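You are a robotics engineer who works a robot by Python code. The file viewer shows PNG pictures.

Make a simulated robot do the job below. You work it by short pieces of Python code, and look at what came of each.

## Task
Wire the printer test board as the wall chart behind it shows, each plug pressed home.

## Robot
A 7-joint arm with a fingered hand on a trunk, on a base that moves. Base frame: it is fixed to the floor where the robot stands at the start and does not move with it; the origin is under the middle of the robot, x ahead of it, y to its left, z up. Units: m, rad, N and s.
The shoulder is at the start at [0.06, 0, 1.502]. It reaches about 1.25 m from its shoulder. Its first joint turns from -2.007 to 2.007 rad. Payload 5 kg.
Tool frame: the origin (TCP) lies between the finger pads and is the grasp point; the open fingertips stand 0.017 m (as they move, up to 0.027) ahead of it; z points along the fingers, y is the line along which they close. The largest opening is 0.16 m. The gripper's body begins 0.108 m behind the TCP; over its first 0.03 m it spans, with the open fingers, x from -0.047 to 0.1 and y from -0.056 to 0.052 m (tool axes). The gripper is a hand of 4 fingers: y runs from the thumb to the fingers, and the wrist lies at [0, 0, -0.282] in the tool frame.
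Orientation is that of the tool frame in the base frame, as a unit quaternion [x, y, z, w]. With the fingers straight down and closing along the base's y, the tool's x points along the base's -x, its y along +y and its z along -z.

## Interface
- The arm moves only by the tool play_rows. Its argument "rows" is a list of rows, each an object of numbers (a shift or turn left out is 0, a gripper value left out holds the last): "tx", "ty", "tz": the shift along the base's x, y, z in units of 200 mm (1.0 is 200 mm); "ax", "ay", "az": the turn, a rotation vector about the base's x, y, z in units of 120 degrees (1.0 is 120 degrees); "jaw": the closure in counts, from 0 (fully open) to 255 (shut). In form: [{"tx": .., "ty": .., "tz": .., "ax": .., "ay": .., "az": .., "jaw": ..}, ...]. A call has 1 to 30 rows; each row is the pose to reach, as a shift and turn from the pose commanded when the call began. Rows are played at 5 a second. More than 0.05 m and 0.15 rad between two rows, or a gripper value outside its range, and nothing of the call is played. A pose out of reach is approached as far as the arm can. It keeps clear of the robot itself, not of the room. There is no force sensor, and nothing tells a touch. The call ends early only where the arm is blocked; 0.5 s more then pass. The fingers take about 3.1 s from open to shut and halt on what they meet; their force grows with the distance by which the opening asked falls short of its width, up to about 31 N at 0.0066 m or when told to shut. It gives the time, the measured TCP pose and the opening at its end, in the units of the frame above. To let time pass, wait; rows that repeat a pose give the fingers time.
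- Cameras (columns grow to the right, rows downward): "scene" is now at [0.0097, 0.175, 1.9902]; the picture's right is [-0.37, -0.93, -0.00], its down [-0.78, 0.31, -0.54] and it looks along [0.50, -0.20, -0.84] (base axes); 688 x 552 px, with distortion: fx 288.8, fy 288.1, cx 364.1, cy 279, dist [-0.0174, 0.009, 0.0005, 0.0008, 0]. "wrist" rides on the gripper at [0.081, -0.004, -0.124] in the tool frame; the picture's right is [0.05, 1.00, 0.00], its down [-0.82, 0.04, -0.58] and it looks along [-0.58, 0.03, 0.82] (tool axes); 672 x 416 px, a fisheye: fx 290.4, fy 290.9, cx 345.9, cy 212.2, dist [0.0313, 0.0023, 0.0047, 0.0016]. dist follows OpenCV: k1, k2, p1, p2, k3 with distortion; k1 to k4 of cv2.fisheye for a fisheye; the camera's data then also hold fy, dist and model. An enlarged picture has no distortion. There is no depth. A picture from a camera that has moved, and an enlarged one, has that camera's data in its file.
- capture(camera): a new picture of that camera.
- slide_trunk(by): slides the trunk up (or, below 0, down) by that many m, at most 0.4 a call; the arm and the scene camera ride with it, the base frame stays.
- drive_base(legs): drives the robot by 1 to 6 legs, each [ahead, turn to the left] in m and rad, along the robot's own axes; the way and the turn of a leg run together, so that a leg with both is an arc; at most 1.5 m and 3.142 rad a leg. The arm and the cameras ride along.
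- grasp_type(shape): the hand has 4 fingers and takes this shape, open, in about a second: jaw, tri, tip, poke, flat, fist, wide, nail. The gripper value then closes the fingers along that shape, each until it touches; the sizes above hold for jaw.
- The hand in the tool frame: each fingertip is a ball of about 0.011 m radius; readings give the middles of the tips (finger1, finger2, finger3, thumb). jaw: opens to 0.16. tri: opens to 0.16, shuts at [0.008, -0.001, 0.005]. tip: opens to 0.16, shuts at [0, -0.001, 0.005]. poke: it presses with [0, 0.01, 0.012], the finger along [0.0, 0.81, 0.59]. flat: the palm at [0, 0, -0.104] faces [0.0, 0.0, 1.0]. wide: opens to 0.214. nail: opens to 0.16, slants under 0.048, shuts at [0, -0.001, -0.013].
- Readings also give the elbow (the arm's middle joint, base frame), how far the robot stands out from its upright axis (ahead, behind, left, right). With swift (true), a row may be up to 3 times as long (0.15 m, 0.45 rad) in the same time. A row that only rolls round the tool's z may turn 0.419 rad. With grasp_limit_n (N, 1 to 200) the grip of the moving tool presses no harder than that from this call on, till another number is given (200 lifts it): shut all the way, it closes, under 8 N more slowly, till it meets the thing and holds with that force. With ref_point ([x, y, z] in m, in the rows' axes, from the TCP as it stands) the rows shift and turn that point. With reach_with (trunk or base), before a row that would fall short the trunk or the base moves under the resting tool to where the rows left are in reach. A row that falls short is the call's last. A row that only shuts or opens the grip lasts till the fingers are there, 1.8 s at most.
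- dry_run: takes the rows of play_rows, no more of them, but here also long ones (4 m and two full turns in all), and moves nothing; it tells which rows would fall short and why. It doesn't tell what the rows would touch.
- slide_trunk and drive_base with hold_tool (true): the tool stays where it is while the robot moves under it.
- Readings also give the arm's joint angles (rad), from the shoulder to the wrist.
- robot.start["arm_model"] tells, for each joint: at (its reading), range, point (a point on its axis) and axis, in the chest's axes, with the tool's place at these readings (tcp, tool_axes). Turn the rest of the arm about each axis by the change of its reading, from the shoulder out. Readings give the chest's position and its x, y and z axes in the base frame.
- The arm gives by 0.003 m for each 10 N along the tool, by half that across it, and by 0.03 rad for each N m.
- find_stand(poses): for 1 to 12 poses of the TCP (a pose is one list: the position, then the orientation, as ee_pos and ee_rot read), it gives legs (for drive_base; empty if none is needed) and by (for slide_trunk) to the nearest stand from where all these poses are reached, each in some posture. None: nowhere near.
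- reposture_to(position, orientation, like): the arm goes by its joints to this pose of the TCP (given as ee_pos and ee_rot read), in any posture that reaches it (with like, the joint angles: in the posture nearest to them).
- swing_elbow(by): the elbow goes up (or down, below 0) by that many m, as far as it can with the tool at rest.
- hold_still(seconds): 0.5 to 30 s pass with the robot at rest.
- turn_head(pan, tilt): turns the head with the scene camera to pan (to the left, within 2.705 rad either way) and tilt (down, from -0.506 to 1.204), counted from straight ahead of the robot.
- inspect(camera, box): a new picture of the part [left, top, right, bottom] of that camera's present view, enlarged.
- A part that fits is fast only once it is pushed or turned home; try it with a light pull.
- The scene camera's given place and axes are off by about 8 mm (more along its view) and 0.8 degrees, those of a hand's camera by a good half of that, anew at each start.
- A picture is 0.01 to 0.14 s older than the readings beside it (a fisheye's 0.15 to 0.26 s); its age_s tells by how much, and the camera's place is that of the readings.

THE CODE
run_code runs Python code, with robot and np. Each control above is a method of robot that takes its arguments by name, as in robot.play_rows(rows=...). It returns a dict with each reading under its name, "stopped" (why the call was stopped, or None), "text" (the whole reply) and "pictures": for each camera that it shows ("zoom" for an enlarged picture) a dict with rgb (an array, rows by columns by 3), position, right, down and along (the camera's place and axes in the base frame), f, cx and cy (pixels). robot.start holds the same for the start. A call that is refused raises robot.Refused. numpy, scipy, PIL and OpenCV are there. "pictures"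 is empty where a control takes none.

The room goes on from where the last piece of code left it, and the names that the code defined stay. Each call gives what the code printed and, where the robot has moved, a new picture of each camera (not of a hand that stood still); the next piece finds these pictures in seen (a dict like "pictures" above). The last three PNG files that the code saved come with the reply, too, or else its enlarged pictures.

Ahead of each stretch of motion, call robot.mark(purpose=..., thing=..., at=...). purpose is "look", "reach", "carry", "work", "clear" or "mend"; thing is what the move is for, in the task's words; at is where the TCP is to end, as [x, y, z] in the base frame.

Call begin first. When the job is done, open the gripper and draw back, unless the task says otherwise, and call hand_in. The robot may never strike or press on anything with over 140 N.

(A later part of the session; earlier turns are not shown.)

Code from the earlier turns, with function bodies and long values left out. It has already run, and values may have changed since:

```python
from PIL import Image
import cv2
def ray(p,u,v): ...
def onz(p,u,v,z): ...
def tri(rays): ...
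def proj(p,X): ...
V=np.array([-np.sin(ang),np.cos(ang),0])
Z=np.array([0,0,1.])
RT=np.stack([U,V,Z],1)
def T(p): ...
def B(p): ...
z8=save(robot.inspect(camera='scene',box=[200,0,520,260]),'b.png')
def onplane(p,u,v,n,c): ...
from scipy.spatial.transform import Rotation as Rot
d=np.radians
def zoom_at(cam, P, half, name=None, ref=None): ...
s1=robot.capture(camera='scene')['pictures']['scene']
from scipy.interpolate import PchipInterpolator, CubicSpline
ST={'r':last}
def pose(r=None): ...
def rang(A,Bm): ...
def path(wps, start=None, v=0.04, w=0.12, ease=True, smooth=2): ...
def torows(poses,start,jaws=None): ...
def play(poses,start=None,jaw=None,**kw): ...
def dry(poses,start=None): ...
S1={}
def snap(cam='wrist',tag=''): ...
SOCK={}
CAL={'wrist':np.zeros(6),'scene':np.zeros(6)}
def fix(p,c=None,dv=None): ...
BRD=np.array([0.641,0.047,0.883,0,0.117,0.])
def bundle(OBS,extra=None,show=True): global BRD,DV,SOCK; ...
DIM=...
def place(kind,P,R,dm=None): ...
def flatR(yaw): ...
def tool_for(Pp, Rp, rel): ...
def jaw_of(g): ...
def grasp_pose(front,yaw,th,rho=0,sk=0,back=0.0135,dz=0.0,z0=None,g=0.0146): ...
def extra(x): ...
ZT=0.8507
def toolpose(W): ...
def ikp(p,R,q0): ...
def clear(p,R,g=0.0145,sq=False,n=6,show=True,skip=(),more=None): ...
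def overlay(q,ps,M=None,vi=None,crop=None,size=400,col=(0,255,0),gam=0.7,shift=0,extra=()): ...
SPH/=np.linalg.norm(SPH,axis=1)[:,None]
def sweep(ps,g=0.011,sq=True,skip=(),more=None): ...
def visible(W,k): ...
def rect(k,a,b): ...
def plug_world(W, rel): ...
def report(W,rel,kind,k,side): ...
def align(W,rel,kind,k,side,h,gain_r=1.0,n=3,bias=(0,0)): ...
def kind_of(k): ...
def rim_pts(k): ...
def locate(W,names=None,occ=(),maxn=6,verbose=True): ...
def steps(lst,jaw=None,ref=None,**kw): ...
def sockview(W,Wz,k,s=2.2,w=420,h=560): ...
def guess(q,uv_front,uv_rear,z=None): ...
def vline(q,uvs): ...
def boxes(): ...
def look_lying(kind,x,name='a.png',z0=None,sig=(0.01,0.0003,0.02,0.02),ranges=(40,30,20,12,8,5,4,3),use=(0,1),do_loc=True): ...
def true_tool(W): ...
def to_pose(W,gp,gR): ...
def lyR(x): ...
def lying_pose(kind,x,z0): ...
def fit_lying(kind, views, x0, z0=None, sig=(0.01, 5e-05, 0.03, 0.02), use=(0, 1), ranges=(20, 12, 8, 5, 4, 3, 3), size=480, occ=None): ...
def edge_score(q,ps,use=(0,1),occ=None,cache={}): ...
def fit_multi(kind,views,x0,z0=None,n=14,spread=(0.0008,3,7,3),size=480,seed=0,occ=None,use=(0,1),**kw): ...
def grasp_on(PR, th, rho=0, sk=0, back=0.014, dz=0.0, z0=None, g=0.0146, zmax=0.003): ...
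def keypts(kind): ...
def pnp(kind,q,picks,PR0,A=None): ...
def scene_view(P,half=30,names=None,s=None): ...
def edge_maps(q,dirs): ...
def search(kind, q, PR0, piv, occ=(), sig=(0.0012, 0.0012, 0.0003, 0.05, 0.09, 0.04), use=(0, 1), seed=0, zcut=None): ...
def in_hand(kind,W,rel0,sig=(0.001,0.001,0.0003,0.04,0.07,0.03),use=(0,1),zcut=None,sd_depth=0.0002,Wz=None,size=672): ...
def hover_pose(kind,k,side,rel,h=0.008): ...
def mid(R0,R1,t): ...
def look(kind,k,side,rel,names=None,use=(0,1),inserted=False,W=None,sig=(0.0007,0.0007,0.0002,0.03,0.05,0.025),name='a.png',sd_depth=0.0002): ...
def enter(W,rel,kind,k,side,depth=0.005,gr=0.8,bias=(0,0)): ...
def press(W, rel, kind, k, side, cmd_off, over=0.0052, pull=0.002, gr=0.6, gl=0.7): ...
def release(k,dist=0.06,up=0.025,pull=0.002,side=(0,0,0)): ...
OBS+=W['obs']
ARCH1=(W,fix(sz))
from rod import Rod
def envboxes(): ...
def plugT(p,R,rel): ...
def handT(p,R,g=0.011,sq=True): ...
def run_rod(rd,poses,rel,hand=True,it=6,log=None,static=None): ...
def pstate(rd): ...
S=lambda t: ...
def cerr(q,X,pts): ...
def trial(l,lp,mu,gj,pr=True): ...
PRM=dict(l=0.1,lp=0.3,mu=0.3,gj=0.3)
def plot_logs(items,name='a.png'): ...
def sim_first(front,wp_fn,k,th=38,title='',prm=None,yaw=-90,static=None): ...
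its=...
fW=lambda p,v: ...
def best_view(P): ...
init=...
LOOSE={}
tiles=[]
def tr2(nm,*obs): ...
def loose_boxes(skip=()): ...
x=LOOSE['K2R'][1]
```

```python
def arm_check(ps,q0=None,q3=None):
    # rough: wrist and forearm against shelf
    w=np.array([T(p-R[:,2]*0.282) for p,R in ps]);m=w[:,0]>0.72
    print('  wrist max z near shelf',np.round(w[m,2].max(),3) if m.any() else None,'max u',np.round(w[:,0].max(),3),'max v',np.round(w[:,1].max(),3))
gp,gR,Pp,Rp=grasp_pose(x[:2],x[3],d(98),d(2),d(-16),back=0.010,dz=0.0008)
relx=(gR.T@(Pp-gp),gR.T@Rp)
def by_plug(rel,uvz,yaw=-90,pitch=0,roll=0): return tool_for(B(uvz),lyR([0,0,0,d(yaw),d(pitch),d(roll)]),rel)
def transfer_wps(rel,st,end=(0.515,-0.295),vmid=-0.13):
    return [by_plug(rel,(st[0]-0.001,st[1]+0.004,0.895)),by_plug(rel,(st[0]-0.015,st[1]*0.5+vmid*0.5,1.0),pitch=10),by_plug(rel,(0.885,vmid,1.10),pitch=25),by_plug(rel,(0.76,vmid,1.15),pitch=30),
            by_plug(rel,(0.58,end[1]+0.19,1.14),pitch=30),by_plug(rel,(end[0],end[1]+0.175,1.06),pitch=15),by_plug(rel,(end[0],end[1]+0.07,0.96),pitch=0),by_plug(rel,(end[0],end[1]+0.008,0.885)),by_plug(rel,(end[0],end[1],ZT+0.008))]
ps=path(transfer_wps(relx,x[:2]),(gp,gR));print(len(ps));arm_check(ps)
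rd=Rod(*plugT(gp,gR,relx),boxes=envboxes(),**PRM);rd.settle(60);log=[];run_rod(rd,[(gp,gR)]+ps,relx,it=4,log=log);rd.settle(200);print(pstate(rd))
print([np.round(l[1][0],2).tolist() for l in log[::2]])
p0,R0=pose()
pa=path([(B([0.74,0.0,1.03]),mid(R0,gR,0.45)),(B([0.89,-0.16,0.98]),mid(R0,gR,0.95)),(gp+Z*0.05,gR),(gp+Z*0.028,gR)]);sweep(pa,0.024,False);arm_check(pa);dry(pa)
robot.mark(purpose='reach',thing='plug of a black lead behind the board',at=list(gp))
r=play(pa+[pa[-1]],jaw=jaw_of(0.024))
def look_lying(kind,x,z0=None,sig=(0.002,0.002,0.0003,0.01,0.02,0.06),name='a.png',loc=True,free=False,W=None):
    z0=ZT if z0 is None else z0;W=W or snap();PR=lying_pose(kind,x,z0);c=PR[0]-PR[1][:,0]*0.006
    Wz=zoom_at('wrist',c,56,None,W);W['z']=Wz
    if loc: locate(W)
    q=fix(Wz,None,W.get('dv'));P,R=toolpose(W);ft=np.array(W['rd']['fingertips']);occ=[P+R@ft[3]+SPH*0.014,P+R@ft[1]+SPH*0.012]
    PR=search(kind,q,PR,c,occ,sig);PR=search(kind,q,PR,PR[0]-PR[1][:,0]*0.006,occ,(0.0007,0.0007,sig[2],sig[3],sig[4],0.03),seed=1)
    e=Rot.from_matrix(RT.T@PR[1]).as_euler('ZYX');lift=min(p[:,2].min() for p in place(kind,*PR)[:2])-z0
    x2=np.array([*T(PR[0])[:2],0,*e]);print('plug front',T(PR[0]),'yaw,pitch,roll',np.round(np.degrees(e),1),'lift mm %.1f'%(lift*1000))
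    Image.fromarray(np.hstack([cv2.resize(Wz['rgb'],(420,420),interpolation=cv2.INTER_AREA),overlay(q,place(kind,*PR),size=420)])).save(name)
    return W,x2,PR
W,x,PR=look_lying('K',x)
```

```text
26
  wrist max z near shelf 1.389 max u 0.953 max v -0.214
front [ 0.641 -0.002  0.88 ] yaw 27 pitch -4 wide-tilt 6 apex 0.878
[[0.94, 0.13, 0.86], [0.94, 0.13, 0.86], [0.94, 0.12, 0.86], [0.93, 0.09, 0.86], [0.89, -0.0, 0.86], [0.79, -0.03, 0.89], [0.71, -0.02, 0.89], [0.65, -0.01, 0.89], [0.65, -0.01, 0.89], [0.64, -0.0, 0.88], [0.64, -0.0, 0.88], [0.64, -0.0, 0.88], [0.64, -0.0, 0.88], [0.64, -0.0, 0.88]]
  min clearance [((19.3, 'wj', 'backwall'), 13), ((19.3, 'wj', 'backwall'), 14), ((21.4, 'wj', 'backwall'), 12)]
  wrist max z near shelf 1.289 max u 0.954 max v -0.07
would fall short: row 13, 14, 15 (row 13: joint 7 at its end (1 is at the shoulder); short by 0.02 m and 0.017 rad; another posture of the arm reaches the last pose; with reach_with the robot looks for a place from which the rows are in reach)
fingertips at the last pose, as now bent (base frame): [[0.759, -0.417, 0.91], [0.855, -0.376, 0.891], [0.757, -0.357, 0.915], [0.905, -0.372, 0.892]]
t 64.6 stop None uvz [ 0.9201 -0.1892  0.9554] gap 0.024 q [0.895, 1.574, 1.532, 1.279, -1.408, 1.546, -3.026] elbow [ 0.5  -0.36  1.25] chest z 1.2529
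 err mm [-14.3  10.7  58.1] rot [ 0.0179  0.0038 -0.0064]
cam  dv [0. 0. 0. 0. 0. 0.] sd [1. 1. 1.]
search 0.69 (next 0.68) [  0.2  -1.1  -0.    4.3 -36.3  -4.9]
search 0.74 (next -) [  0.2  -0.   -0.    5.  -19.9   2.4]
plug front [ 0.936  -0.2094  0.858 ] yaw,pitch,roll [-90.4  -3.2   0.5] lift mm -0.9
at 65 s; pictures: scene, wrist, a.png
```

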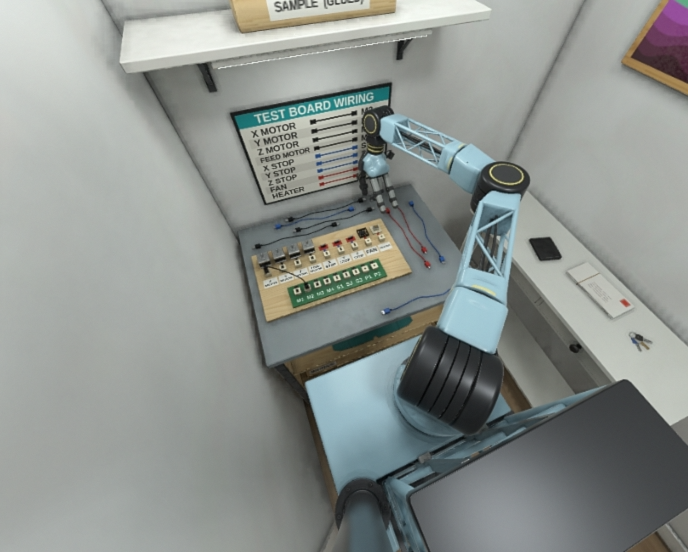

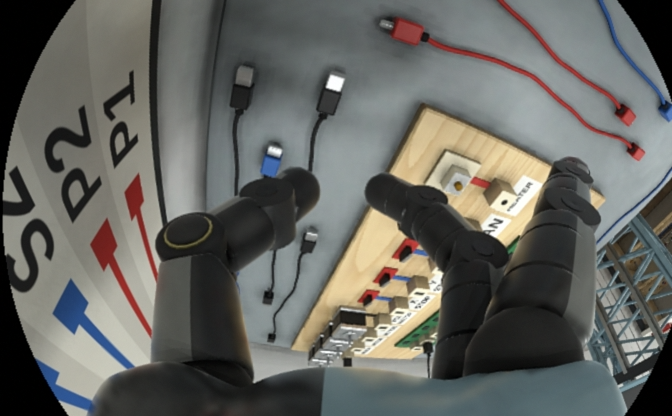

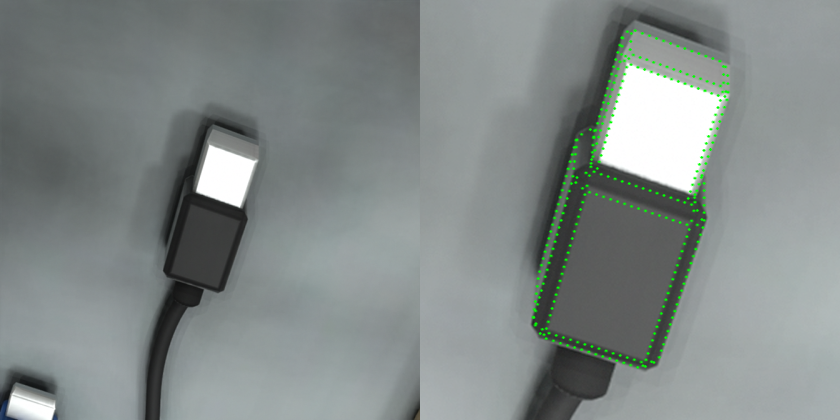

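```python
def dry(poses,start=None,show=True):
    start=start or pose(); st=max(1,int(np.ceil(len(poses)/30)))
    ps=poses[::-1][::st][::-1]
    t=robot.dry_run(rows=torows(ps,start))['text'].split('\n')[0]
    ok=t.startswith('every row is in reach')
    if show and not ok: print('  DRY:',t[:200])
    return ok
x[4:]=0
for th,rho,sk in[(90,3,-16),(90,3,-20),(85,3,-20),(80,4,-22),(95,2,-12),(92,3,-14),(85,0,-20)]:
    gp,gR,Pp,Rp=grasp_pose(x[:2],x[3],d(th),d(rho),d(sk),back=0.010,dz=0.0008);print(th,rho,sk,dry(path([(gp+Z*0.04,gR),(gp,gR)])));clear(gp,gR,0.022,n=5,more=loose_boxes(['K2R']))
    print('   ',ikp(gp,gR,ST['r']['joint angles'])[0])
print(ST['r']['text'])
```

```text
DRY: would fall short: row 1, 2 (row 1: joint 7 at its end (1 is at the shoulder); short by 0.012 m and 0.035 rad; another posture of the arm reaches the last pose; with reach_with the robot looks for a pl
90 3 -16 False
   [(0.8, 'thtip', 'table'), (3.1, 'f3dip', 'heat2'), (3.4, 'f2tip', 'table'), (9.5, 'f3tip', 'heat'), (13.1, 'f3tip', 'board')]
    [ 0.8064  1.4739  1.203   1.2629 -1.356   1.3021 -3.002 ]
  DRY: would fall short: row 1, 2, 3, 4, 5 (row 1: joint 7 at its end (1 is at the shoulder); short by 0.009 m and 0.035 rad; another posture of the arm reaches the last pose; with reach_with the robot looks
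90 3 -20 False
   [(0.8, 'thtip', 'table'), (3.3, 'f2tip', 'table'), (9.0, 'f3dip', 'heat2'), (12.9, 'f3tip', 'board'), (14.8, 'f3tip', 'heat')]
    [ 0.8458  1.5657  1.3478  1.3025 -1.5225  1.3993 -3.002 ]
  DRY: would fall short: row 1, 2, 3 (row 1: joint 7 at its end (1 is at the shoulder); short by 0.006 m and 0.035 rad; another posture of the arm reaches the last pose; with reach_with the robot looks for a
85 3 -20 False
   [(0.8, 'thtip', 'table'), (3.3, 'f2tip', 'table'), (5.3, 'f3dip', 'heat2'), (10.4, 'f3tip', 'board'), (12.1, 'f3tip', 'heat')]
    [ 0.7856  1.4236  1.1349  1.3158 -1.3878  1.2521 -3.002 ]
  DRY: would fall short: row 1, 2, 3, 4, 5, 6 (row 1: joint 7 at its end (1 is at the shoulder); short by 0.004 m and 0.052 rad; another posture of the arm reaches the last pose; with reach_with the robot lo
80 4 -22 False
   [(0.8, 'thtip', 'table'), (4.0, 'f2tip', 'table'), (6.2, 'f3dip', 'heat2'), (10.1, 'f3tip', 'board'), (14.4, 'f3tip', 'heat')]
    [ 0.704   1.3064  0.9419  1.3471 -1.2946  1.1317 -3.002 ]
95 2 -12 True
   [(0.9, 'thtip', 'table'), (1.4, 'f3dip', 'heat2'), (2.7, 'f2tip', 'table'), (7.4, 'f3tip', 'heat'), (13.3, 'f3tip', 'board')]
    [ 0.8269  1.4903  1.2193  1.2311 -1.2807  1.2894 -3.002 ]
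92 3 -14 True
   [(0.8, 'thtip', 'table'), (2.6, 'f3dip', 'heat2'), (3.4, 'f2tip', 'table'), (9.0, 'f3tip', 'heat'), (14.2, 'f3tip', 'board')]
    [ 0.8063  1.4723  1.1949  1.2414 -1.3081  1.2957 -3.002 ]
  DRY: would fall short: row 1, 2 (row 1: joint 7 at its end (1 is at the shoulder); short by 0.006 m and 0.035 rad; another posture of the arm reaches the last pose; with reach_with the robot looks for a pl
85 0 -20 False
   [(1.0, 'thtip', 'table'), (1.2, 'f2tip', 'table'), (3.3, 'f3tip', 'board'), (3.7, 'f3dip', 'heat2'), (8.4, 'f3tip', 'heat')]
    [ 0.7803  1.3564  1.0389  1.3565 -1.3093  1.1248 -3.002 ]
clock: 64.6
ee_pos: [0.8671, -0.3613, 0.9554]
ee_rot: [0.731, -0.678, -0.067, -0.04]
finger_gap: 0.024
shape: tip
fingertips: [[0.0301, 0.1221, -0.0128], [0.0, 0.0217, 0.0065], [-0.0301, 0.1218, -0.0114], [-0.0013, -0.0246, 0.0044]]
joint angles: [0.895, 1.574, 1.532, 1.279, -1.408, 1.546, -3.026]
elbow: [0.4193, -0.4462, 1.2521]
out of reach, approached as far as the arm can: row 13 (row 13: joint 7 at its end (1 is at the shoulder); short by 0.027 m and 0.017 rad)
joints allow a turn about the tool's z of: [5.934, 0.0]
trunk travel left (down, up): [-0.607, 0.383]
robot x, y, heading: [0.0905, -0.0179, -0.194]
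stands out: [0.913, 0.31, 0.35, 0.44]
chest position: [0.0891, -0.0166, 1.2529]
chest axes: [[0.9822, -0.1878, 0.0], [0.1878, 0.9822, 0.0], [0.0, 0.0, 1.0]]
head pan, tilt: [-0.379, 1.004]
at 65 s; pictures: scene, wrist
```

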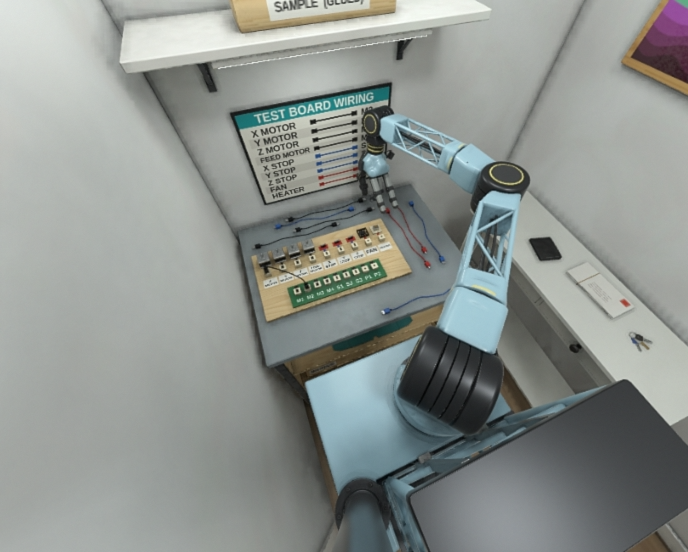

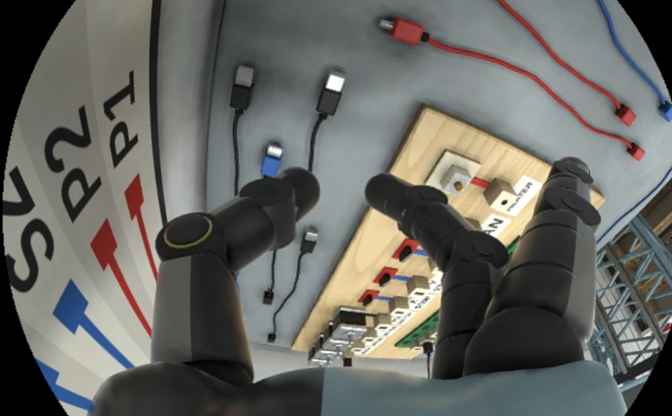

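```python
print(robot.dry_run(rows=[{'tx':0}])['text']);p0,R0=pose();print(p0+np.array(ST['r']['fingertips'])@R0.T)
q=fix(zoom_at('wrist',B([0.815,-0.174,0.88]),50,'b.png',W));
for th,rho,sk in[(95,4,-13),(97,4,-13),(95,4,-14),(100,4,-12)]:
    gp,gR,Pp,Rp=grasp_pose(x[:2],x[3],d(th),d(rho),d(sk),back=0.009,dz=0.0008);print(th,rho,sk,dry(path([(gp+Z*0.04,gR),(gp,gR)]),show=False));clear(gp,gR,0.022,n=5,more=loose_boxes(['K2R']))
gp,gR,Pp,Rp=grasp_pose(x[:2],x[3],d(95),d(4),d(-13),back=0.009,dz=0.0008)
relx=(gR.T@(Pp-gp),gR.T@Rp)
def transfer_wps(rel,st,end=(0.515,-0.295),vmid=-0.12,y0=-90):
    return [by_plug(rel,(st[0]-0.001,st[1]+0.006,0.895),yaw=y0-3),by_plug(rel,(st[0]-0.02,st[1]*0.4+vmid*0.6,1.0),yaw=-102,pitch=5),by_plug(rel,(0.875,vmid,1.10),yaw=-105,pitch=25),by_plug(rel,(0.78,vmid,1.185),yaw=-103,pitch=40),
            by_plug(rel,(0.57,end[1]+0.2,1.19),pitch=40),by_plug(rel,(end[0],end[1]+0.2,1.10),pitch=25),by_plug(rel,(end[0],end[1]+0.08,0.98),pitch=0),by_plug(rel,(end[0],end[1]+0.008,0.885)),by_plug(rel,(end[0],end[1],ZT+0.008))]
ps=path(transfer_wps(relx,x[:2]),(gp,gR));print(len(ps));arm_check(ps)
rd=Rod(*plugT(gp,gR,relx),boxes=envboxes(),**PRM);rd.settle(60);log=[];run_rod(rd,[(gp,gR)]+ps,relx,it=8,log=log);rd.settle(200);print(pstate(rd))
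print([np.round(l[1][0],2).tolist() for l in log[::2]])
print(dry(path([(gp+Z*0.04,gR),(gp,gR)])+ps))
```

```text
every row is in reach
fingertips at the last pose, as now bent (base frame): [[0.749, -0.401, 0.966], [0.846, -0.361, 0.948], [0.745, -0.342, 0.975], [0.892, -0.358, 0.95]]
[[ 0.7482 -0.4024  0.9674]
 [ 0.8452 -0.362   0.9497]
 [ 0.7441 -0.3428  0.9752]
 [ 0.8913 -0.3575  0.9505]]
95 4 -13 False
   [(0.8, 'thtip', 'table'), (4.1, 'f2tip', 'table'), (5.0, 'f3tip', 'heat2'), (12.8, 'f3tip', 'heat'), (13.6, 'wj', 'backwall')]
97 4 -13 False
   [(0.8, 'thtip', 'table'), (4.1, 'f2tip', 'table'), (5.9, 'f3tip', 'heat2'), (11.5, 'wj', 'backwall'), (13.8, 'thdip', 'K3R')]
95 4 -14 False
   [(0.8, 'thtip', 'table'), (4.1, 'f2tip', 'table'), (7.2, 'f3tip', 'heat2'), (13.3, 'f3tip', 'heat'), (13.3, 'wj', 'backwall')]
100 4 -12 False
   [(0.8, 'thtip', 'table'), (4.2, 'f2tip', 'table'), (5.3, 'f3tip', 'heat2'), (9.1, 'wj', 'backwall'), (13.7, 'thdip', 'K3R')]
28
  wrist max z near shelf 1.405 max u 0.959 max v -0.199
front [0.514 0.039 0.858] yaw 90 pitch -3 wide-tilt 0 apex 0.859
[[0.94, 0.13, 0.86], [0.94, 0.13, 0.86], [0.94, 0.13, 0.86], [0.93, 0.11, 0.86], [0.9, -0.0, 0.86], [0.83, -0.02, 0.93], [0.75, -0.02, 0.94], [0.66, -0.01, 0.95], [0.58, 0.01, 0.95], [0.53, 0.01, 0.88], [0.52, 0.01, 0.86], [0.52, 0.01, 0.86], [0.52, 0.01, 0.86], [0.51, 0.05, 0.86], [0.51, 0.04, 0.86]]
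  DRY: would fall short: row 1 (row 1: joint 7 at its end (1 is at the shoulder); short by 0.012 m and 0.017 rad; another posture of the arm reaches the last pose; with reach_with the robot looks for a place
False
at 65 s; pictures: scene, wrist, b.png
```

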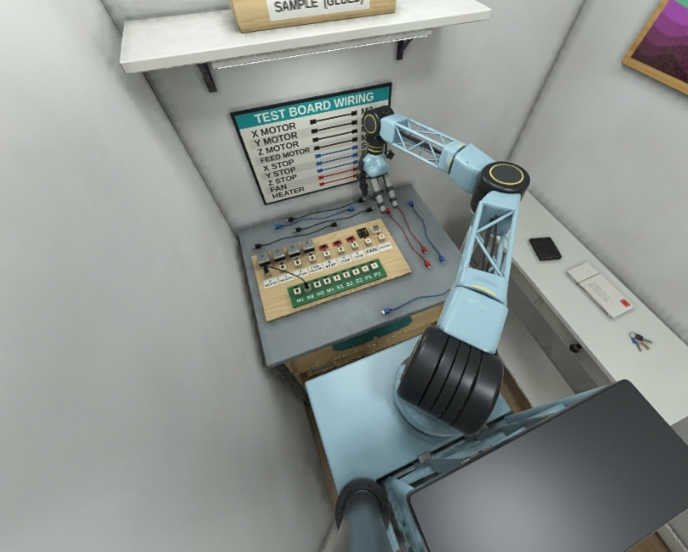

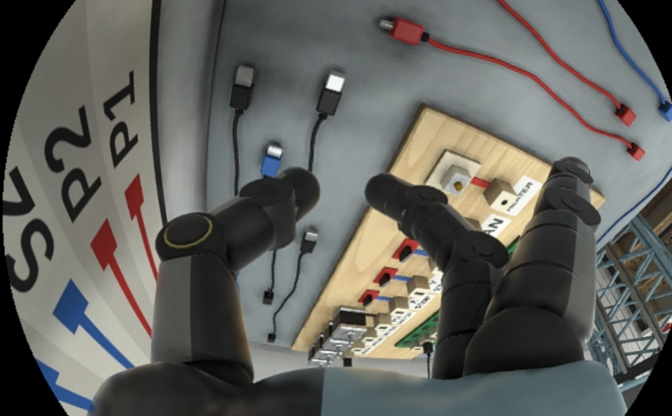

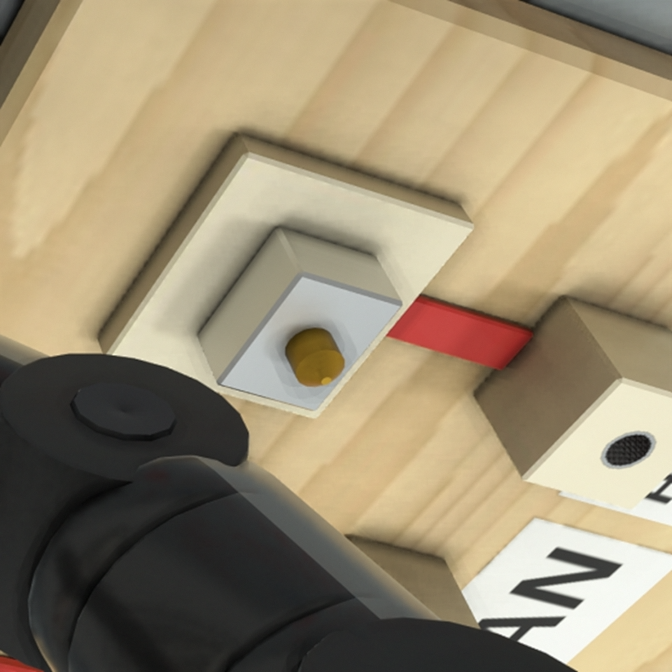

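```python
print('heater',T(onplane(q,302,275,V,T(onz(q,283,228,0.8706))[1])),T(onz(q,283,228,0.8706)),T(onz(q,375,254,0.8706)),T(onz(q,200,334,0.8706)))
_bx3=boxes
def boxes():
    Bx=_bx3();c=SOCK['HEAT'];Bx['heat2']=([c[0]+.048,c[1]-.0115,.8],[c[0]+.066,c[1]+.0115,.883]);Bx['nozzle']=([c[0]+.054,c[1]-.003,.8],[c[0]+.060,c[1]+.003,.891]);Bx['heat']=([c[0]+.039,c[1]-.019,.8],[c[0]+.076,c[1]+.019,.871]);return Bx
gp,gR,Pp,Rp=grasp_pose(x[:2],x[3],d(95),d(3),d(-11),back=0.009,dz=0.001);clear(gp,gR,0.022,n=5,more=loose_boxes(['K2R']))
relx=(gR.T@(Pp-gp),gR.T@Rp);ps=path(transfer_wps(relx,x[:2]),(gp,gR))
pa=path([(gp+Z*0.06,Rot.from_rotvec(-Z*0.04).as_matrix()@gR),(gp+Z*0.018,gR)],v=0.025)
print(dry(pa),dry(pa+[(gp,gR)]+ps))
if dry(pa):
    r=play(pa+[pa[-1]]);W,x,PR=look_lying('K',x,sig=(0.002,0.002,0.0002,0.003,0.003,0.05))
```

```text
heater [ 0.8204 -0.1844  0.8828] [ 0.8193 -0.1844  0.8706] [ 0.8033 -0.1847  0.8706] [ 0.8203 -0.1634  0.8706]
   [(1.0, 'thtip', 'table'), (3.6, 'f2tip', 'table'), (4.1, 'f3tip', 'heat2'), (8.5, 'f3tip', 'nozzle'), (11.8, 'f3tip', 'heat')]
True True
t 66.3 stop None uvz [ 0.9355 -0.2011  0.8873] gap 0.024 q [0.852, 1.618, 1.454, 1.216, -1.482, 1.48, -2.964] elbow [ 0.51 -0.35  1.22] chest z 1.2552
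 err mm [ 0.  -0.2 -0.6] rot [-0.0022 -0.002   0.0002]
cam  dv [0. 0. 0. 0. 0. 0.] sd [1. 1. 1.]
search 0.65 (next -) [ 0.2  1.1  0.   3.5  0.5 -9.5]
search 0.67 (next -) [ 0.  -0.  -0.1  1.8 -0.   0.2]
plug front [ 0.9349 -0.2096  0.8579] yaw,pitch,roll [-90.9   0.    0.3] lift mm 0.1
at 66 s; pictures: scene, wrist, a.png
```

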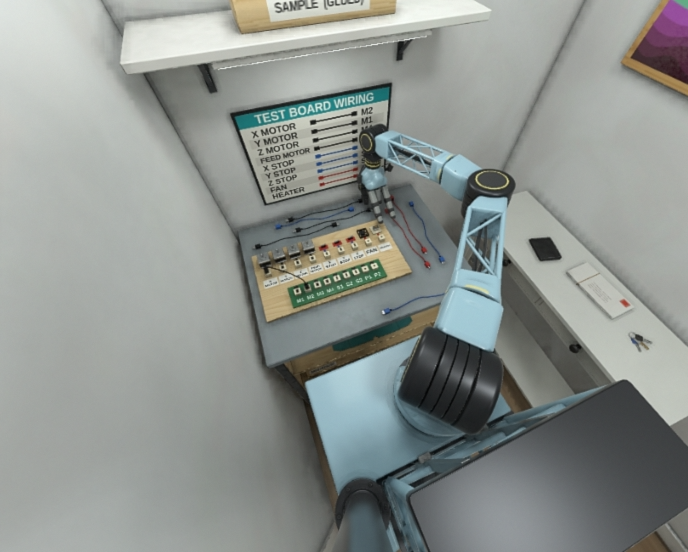

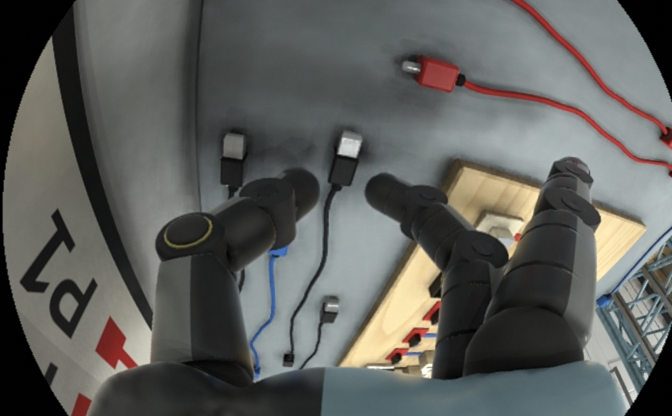

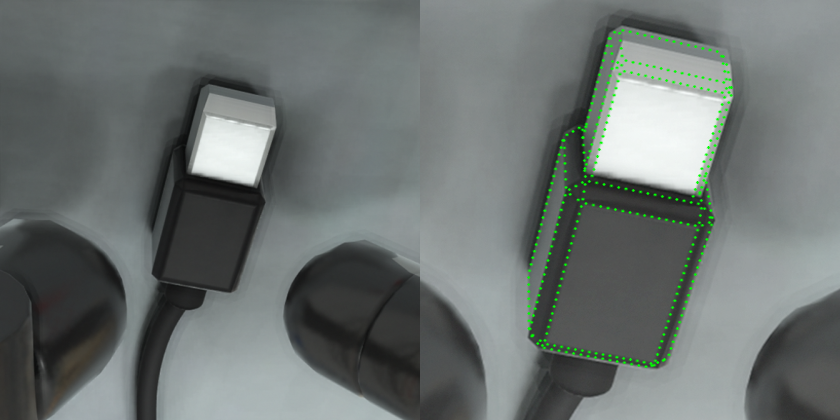

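```python
WK3=fix(zoom_at('wrist',B([1.01,-0.2,0.86]),70,'b.png',W))
def pick(W,gp,gR,lift,n=3,force=18,g_open=None,check=True):
    # down, shut, and on along 'lift' (list of poses) in one flow
    st=true_tool(W);dz=st[0][2]-gp[2]
    dn=[(gp+Z*dz*f,gR) for f in (0.55,0.18,0.0)]
    if rang(st[1],gR)>0.1 or np.linalg.norm((st[0]-gp)[:2])>0.008: dn=[((st[0]+gp+Z*dz*0.8)/2,mid(st[1],gR,0.5)),(gp+Z*dz*0.8,gR)]+dn
    ps=dn+[(gp,gR)]*2+lift;jw=[None if g_open is None else jaw_of(g_open)]*len(dn)+[255]*(2+len(lift))
    if not dry(ps,st): print('not moved');return None
    return play(ps,st,jw,grasp_limit_n=force)
gp,gR,Pp,Rp=grasp_pose(x[:2],x[3],d(95),d(3),d(-11),back=0.009,dz=0.0008);relx=(gR.T@(Pp-gp),gR.T@Rp)
wps=transfer_wps(relx,x[:2]);ps=path(wps,(gp,gR),v=0.036)
r=pick(W,gp,gR,[(gp+Z*0.006,gR)]+ps[:2],force=14);print(r['fingertips'])
if r and 0.008<r['finger_gap']<0.016:
    robot.mark(purpose='carry',thing='black lead to the front of the board',at=list(wps[-1][0]))
    st=ST['cmd']
    if dry(ps[2:],st): r=play(ps[2:],st)
    del LOOSE['K2R'],LOOSE['K2L']
```

```text
t 69.3 stop None uvz [ 0.9347 -0.1913  0.9183] gap 0.0108 q [0.864, 1.585, 1.477, 1.25, -1.456, 1.494, -2.887] elbow [ 0.51 -0.35  1.24] chest z 1.2528
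 err mm [ 1.8  0.5 -0.7] rot [-0.0053 -0.007   0.0037]
[[0.0297, 0.0975, 0.004], [0.0004, 0.0129, 0.0064], [-0.0296, 0.1004, 0.0024], [0.0004, -0.0191, 0.0037]]
t 75.7 stop None uvz [ 0.5143 -0.2874  0.8703] gap 0.0108 q [1.749, 1.738, 1.426, 2.227, -1.695, 1.583, -2.84] elbow [ 0.11 -0.49  1.16] chest z 1.2532
 err mm [-0.1 -0.8 -0.1] rot [-0.0007 -0.0008  0.005 ]
at 76 s; pictures: scene, wrist, b.png
```

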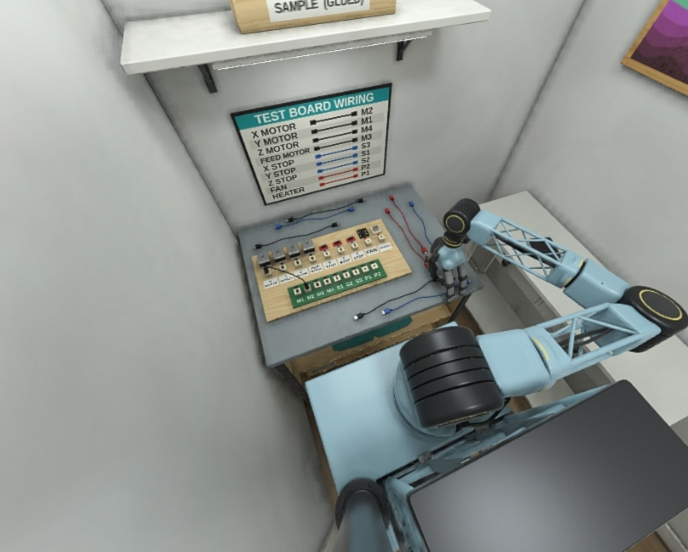

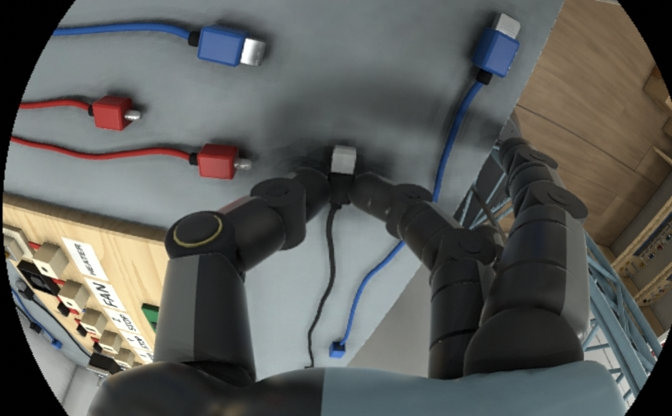

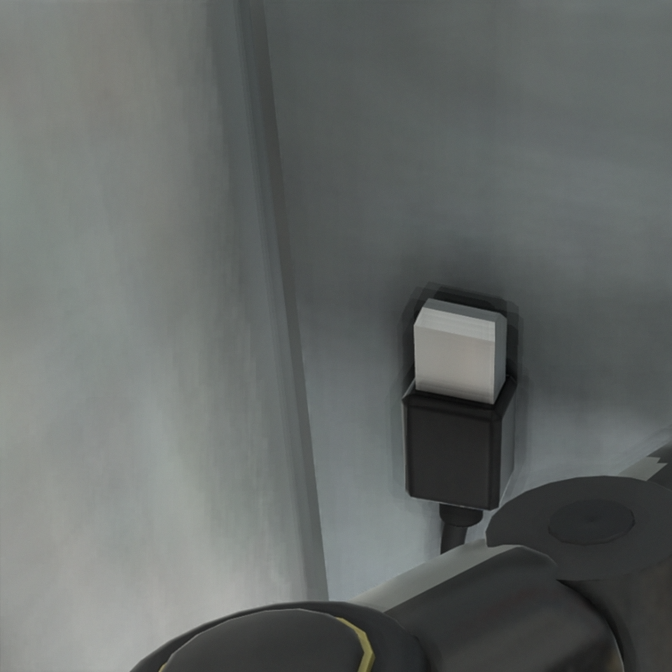

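```python
def pivot(fr,yw,th0,th1,rho0=0,sk0=0,rho1=0,sk1=0,back0=0.009,back1=0.0145,up=0.006,g=0.026,z0=None):
    st=ST['cmd'];ps=[st,st];n=int(np.ceil(abs(th0-th1)/7.0))+1
    for f in np.sin(np.linspace(0,np.pi/2,n+1)[1:])*0.35+np.linspace(0,1,n+1)[1:]*0.65:
        p,R,_,_=grasp_pose(fr,yw,d(th0+(th1-th0)*f),d(rho0+(rho1-rho0)*f),d(sk0+(sk1-sk0)*f),back=back0+(back1-back0)*f,dz=0.002+(up-0.002)*min(1,2*f),g=g,z0=z0);ps.append((p,R))
    ps=path(ps[2:],st,v=0.03,w=0.13);ps=[st,st]+ps+[ps[-1]]
    sweep(ps,g,False,more=loose_boxes())
    if dry(ps,st): return play(ps,st,jaw_of(g))
robot.mark(purpose='reach',thing='slanted grip on the black plug',at=list(B([0.515,-0.277,0.867])))
r=pivot((0.515,-0.295),d(-90),95,38,3,-11,0,1)
W,x,PR=look_lying('K',np.array([0.515,-0.295,0,d(-90),0,0]),sig=(0.003,0.003,0.0002,0.01,0.02,0.12))
s=snap('scene');sz=zoom_at('scene',B([0.5,-0.05,0.86]),57,'b.png',s)
```

```text
min clearance [((1.4, 'thtip', 'table'), 0), ((1.4, 'thtip', 'table'), 1), ((2.3, 'thtip', 'table'), 2)]
t 79.6 stop None uvz [ 0.5147 -0.278   0.8722] gap 0.0266 q [1.056, 1.377, 0.86, 2.409, -2.119, 1.864, -1.684] elbow [ 0.42 -0.42  1.32] chest z 1.2533
 err mm [ 0.6 -1.5  0. ] rot [ 0.0008 -0.003   0.0028]
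cam  dv [0. 0. 0. 0. 0. 0.] sd [1. 1. 1.]
search 0.54 (next 0.52) [ 0.5 -2.4 -0.4 -7.4 48.8 99.2]
search 0.62 (next -) [-0.1  0.  -0.  -2.  19.7 -0.2]
plug front [ 0.518  -0.2952  0.8579] yaw,pitch,roll [-84.3   3.9  -0.4] lift mm 0.2
at 80 s; pictures: scene, wrist, a.png, b.png
```

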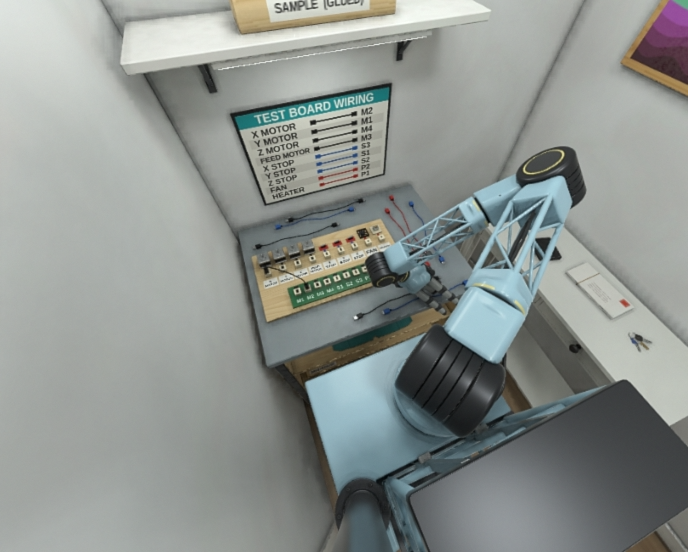

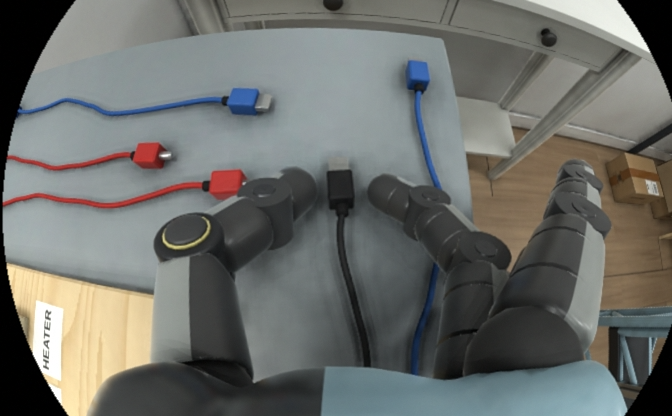

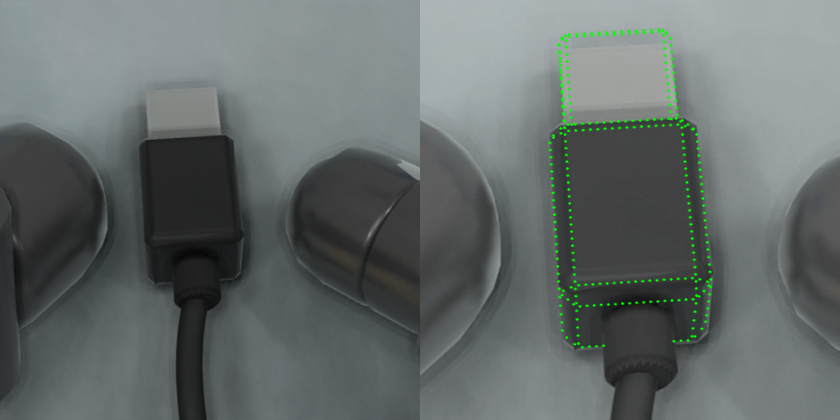

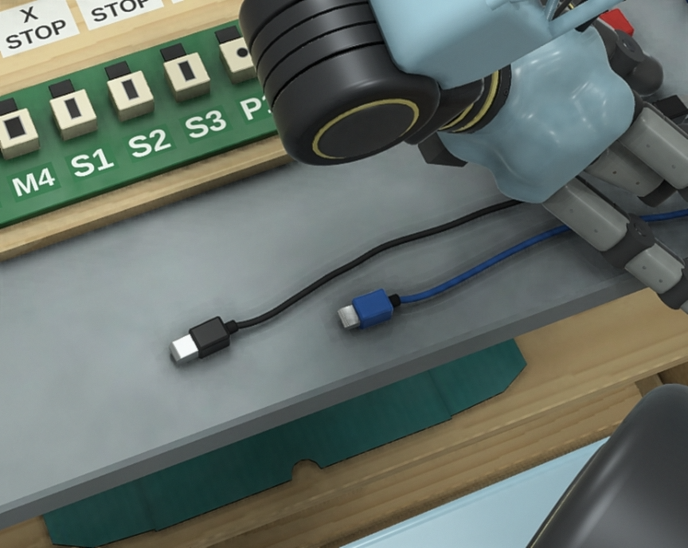

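```python
x[4]=d(11);x[5]=0
W,x,PR=look_lying('K',x,sig=(0.0015,0.0015,0.0005,0.04,0.08,0.04),W=W,loc=False)
q=fix(sz);print('L',guess(q,(193,335),(221,323)))
gp,gR=grasp_on(PR,d(32),d(0),d(2),back=0.0145,dz=0.001);clear(gp,gR,0.026,more=loose_boxes())
def sim_carry(gp,gR,rel,wps,title='',static=None,end=None,prm=None,pre=None):
    ps=path(wps,(gp,gR));rd=Rod(*plugT(gp,gR,rel),boxes=envboxes(),**(prm or PRM))
    rd.R=np.array([RT.T@flatR(np.arctan2(*(np.array(end)-rd.P[:2])[::-1]))]*15) if end is not None else rd.R
    rd.settle(150);log=[]
    run_rod(rd,[(gp,gR)]+ps,rel,it=5,log=log,static=static);rd.settle(150);a=pstate(rd);rd.sph=static;rd.settle(400)
    print(title,'|',a,'| free:',pstate(rd),'maxF %.2f'%max(l[3] for l in log));return title,log,rd
rel=(gR.T@(PR[0]-gp),gR.T@PR[1]);hp=hover_pose('K','M1','R',rel,0.009);hm=hover_pose('K','M1','R',rel,-0.012)
def mk(lst,gR,hp): return [(B(w[:3]),Rot.from_rotvec(Z*d(w[4] if len(w)>4 else 0)).as_matrix()@mid(gR,hp[1],w[3])) for w in lst]
C={'A':[(0.525,-0.26,0.915,0.05),(0.585,-0.12,0.955,0.5),(0.595,0.03,0.955,0.95),(0.575,0.13,0.95,1),(0.585,0.187,0.94,1)],
   'B':[(0.525,-0.265,0.915,0.05),(0.62,-0.16,0.955,0.4),(0.665,-0.03,0.955,0.85),(0.6,0.09,0.95,1),(0.575,0.15,0.945,1),(0.59,0.187,0.94,1)],
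   'C':[(0.525,-0.28,0.915,0.05),(0.65,-0.2,0.955,0.4),(0.69,-0.06,0.955,0.85),(0.6,0.08,0.95,1),(0.575,0.15,0.945,1),(0.59,0.187,0.94,1)]}
its=[sim_carry(gp,gR,rel,mk(v,gR,hp)+[hp,hm],k,end=(0.487,0.04)) for k,v in C.items()];plot_logs(its,'b.png')
```

```text
search 0.65 (next -) [-0.5 -0.  -0.5 -3.8 16.9 -1.3]
search 0.65 (next -) [-0.   0.  -0.4 -4.6  4.  -0.3]
plug front [ 0.5179 -0.2943  0.8579] yaw,pitch,roll [-84.4  12.2  -0.5] lift mm 0.5
L (array([0.4856, 0.0366]), np.float64(1.623924953893235))
  pinch over axis mm 3.4, finger3 over table mm -4.0, hand elevation 44
   [(1.1, 'thtip', 'table'), (2.7, 'f2tip', 'table'), (13.1, 'thtip', 'R1Nb'), (15.1, 'f3m', 'table'), (16.6, 'thd', 'R1N'), (18.1, 'thpip', 'board')]
A | front [0.451 0.098 0.858] yaw -115 pitch 1 wide-tilt 0 apex 0.947 | free: front [0.45  0.096 0.857] yaw -110 pitch 14 wide-tilt 0 apex 0.961 maxF 0.10
B | front [0.454 0.074 0.858] yaw -112 pitch 0 wide-tilt 0 apex 0.949 | free: front [0.454 0.072 0.857] yaw -109 pitch 14 wide-tilt 0 apex 0.960 maxF 0.27
C | front [0.477 0.045 0.857] yaw -96 pitch 14 wide-tilt 0 apex 0.961 | free: front [0.477 0.045 0.857] yaw -97 pitch 14 wide-tilt 1 apex 0.960 maxF 0.27
at 80 s; pictures: a.png, b.png
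```

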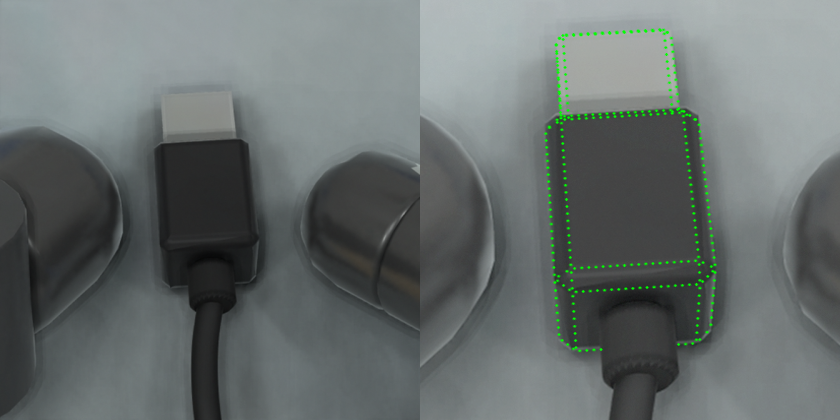

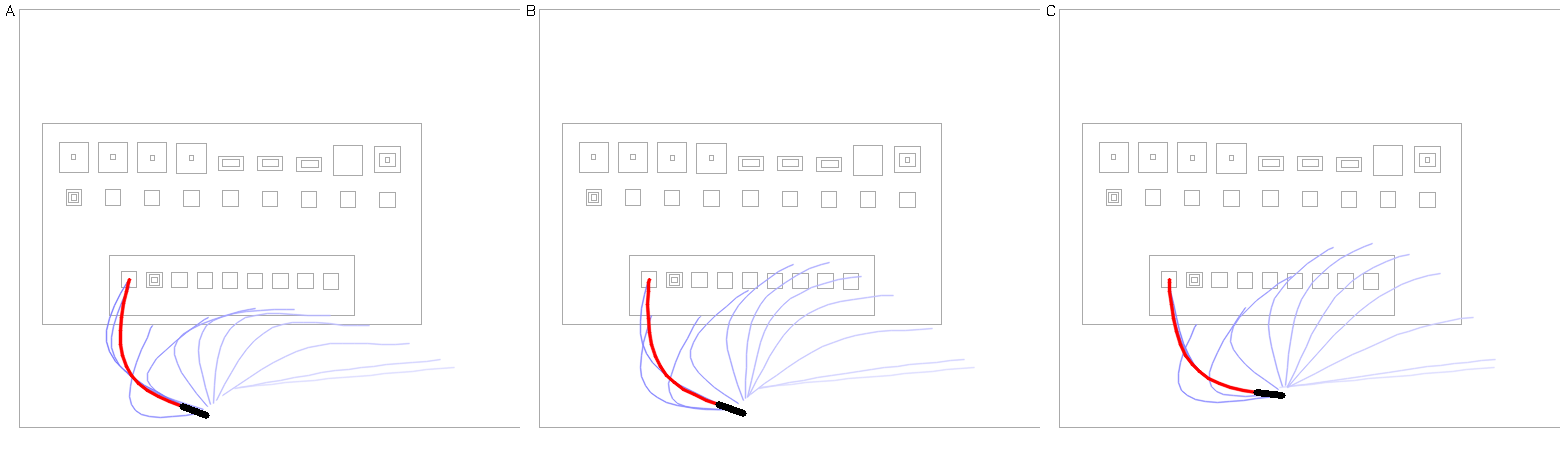

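```python
Wa,qa=ARCH1;qw=fix(Wa)
sp=np.array([(424,347),(410,330),(380,313),(340,295),(300,280),(260,267),(220,256),(185,248),(160,243),(150,241)],float)
wp=np.array([(338,137),(339,160),(341,200),(340,230),(334,252),(322,263),(308,265),(290,260),(278,249)],float)
def curve3d(qa,pa,qb,pb):
    cb=CubicSpline(np.arange(len(pb)),pb)(np.linspace(0,len(pb)-1,200));rb=[ray(qb,*uv) for uv in cb];out=[]
    for uv in pa:
        ra=ray(qa,*uv);c=[tri([ra,r_]) for r_ in rb];k=int(np.argmin([a[1][0] for a in c]));out.append(np.r_[T(c[k][0]),c[k][1][0]*1000])
    return np.array(out)
print(curve3d(qw,wp,qa,sp))
```

```text
[[0.6412 0.1587 0.9161 0.0132]
 [0.6409 0.162  0.9339 0.0353]
 [0.6405 0.1747 0.9607 0.0574]
 [0.6421 0.1879 0.9807 0.0476]
 [0.6476 0.203  0.9955 0.0726]
 [0.659  0.2204 1.0025 0.0099]
 [0.6735 0.2373 1.0024 0.0462]
 [0.6945 0.2575 0.9951 0.0112]
 [0.7087 0.2647 0.9825 0.0088]]
at 80 s; pictures: none, as the robot has not moved
```

```python
gp,gR=grasp_on(PR,d(30),d(0),d(2),back=0.0145,dz=0.001);clear(gp,gR,0.026,more=loose_boxes())
rel=(gR.T@(PR[0]-gp),gR.T@PR[1]);hp=hover_pose('K','M1','R',rel,0.009);hm=hover_pose('K','M1','R',rel,-0.012);print(T(hp[0]));clear(*hm,0.011,True)
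C={'C':[(0.525,-0.285,0.915,0.05),(0.66,-0.21,0.955,0.4),(0.70,-0.07,0.955,0.85),(0.60,0.05,0.95,1),(0.555,0.13,0.945,1),(0.565,0.185,0.938,1),(0.61,0.189,0.933,1)],
   'D':[(0.525,-0.295,0.915,0.05),(0.68,-0.22,0.955,0.4),(0.72,-0.08,0.955,0.85),(0.60,0.05,0.95,1),(0.555,0.13,0.945,1),(0.565,0.185,0.938,1),(0.61,0.189,0.933,1)]}
its=[sim_carry(gp,gR,rel,mk(v,gR,hp)+[hp,hm],k+str(i),end=(0.487,0.04),prm=pm) for k,v in C.items() for i,pm in enumerate([PRM,dict(l=0.11,lp=0.3,mu=0.2,gj=0.3),dict(l=0.1,lp=0.4,mu=0.5,gj=0.5)])];plot_logs(its,'b.png')
for v in C.values():
    ps=path(mk(v,gR,hp)+[hp],(gp,gR),v=0.032);print(len(ps),dry([(gp,gR)]+ps));sweep(ps[1:])
```

```text
pinch over axis mm 3.4, finger3 over table mm -5.2, hand elevation 42
   [(1.1, 'thtip', 'table'), (2.7, 'f2tip', 'table'), (13.1, 'thtip', 'R1Nb'), (13.5, 'f3m', 'table'), (16.4, 'thpip', 'board'), (16.7, 'thd', 'R1N')]
[0.6395 0.1895 0.9272]
   [(3.3, 'thtip', 'M1'), (4.8, 'f2tip', 'M1'), (13.0, 'f2dip', 'plugM2'), (13.6, 'thtip', 'M2'), (13.9, 'thd', 'plugM2'), (16.1, 'f2dip', 'bootM2')]
C0 | front [0.483 0.038 0.857] yaw -96 pitch 14 wide-tilt 0 apex 0.960 | free: front [0.483 0.038 0.857] yaw -96 pitch 14 wide-tilt 0 apex 0.960 maxF 0.08
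C1 | front [0.391 0.218 0.803] yaw 176 pitch 52 wide-tilt 38 apex 0.940 | free: front [0.392 0.219 0.803] yaw 175 pitch 52 wide-tilt 38 apex 0.940 maxF 0.59
C2 | front [0.49  0.042 0.857] yaw -90 pitch 13 wide-tilt 1 apex 0.961 | free: front [0.49  0.042 0.857] yaw -90 pitch 13 wide-tilt 1 apex 0.960 maxF 0.22
D0 | front [0.494 0.02  0.857] yaw -96 pitch 13 wide-tilt 1 apex 0.957 | free: front [0.494 0.02  0.857] yaw -95 pitch 14 wide-tilt 1 apex 0.959 maxF 0.11
D1 | front [0.391 0.219 0.803] yaw 176 pitch 51 wide-tilt 38 apex 0.940 | free: front [0.392 0.219 0.803] yaw 174 pitch 52 wide-tilt 38 apex 0.940 maxF 0.64
D2 | front [0.5   0.023 0.857] yaw -90 pitch 13 wide-tilt 1 apex 0.958 | free: front [0.5   0.023 0.857] yaw -90 pitch 13 wide-tilt 1 apex 0.959 maxF 0.24
26 True
  min clearance [((17.1, 'thdip', 'bootM2'), 22), ((17.1, 'thtip', 'bootM2'), 23), ((18.2, 'thtip', 'plugM2'), 24)]
27 True
  min clearance [((17.1, 'thdip', 'bootM2'), 23), ((17.1, 'thtip', 'bootM2'), 24), ((18.2, 'thtip', 'plugM2'), 25)]
at 80 s; pictures: scene, wrist, b.png
```

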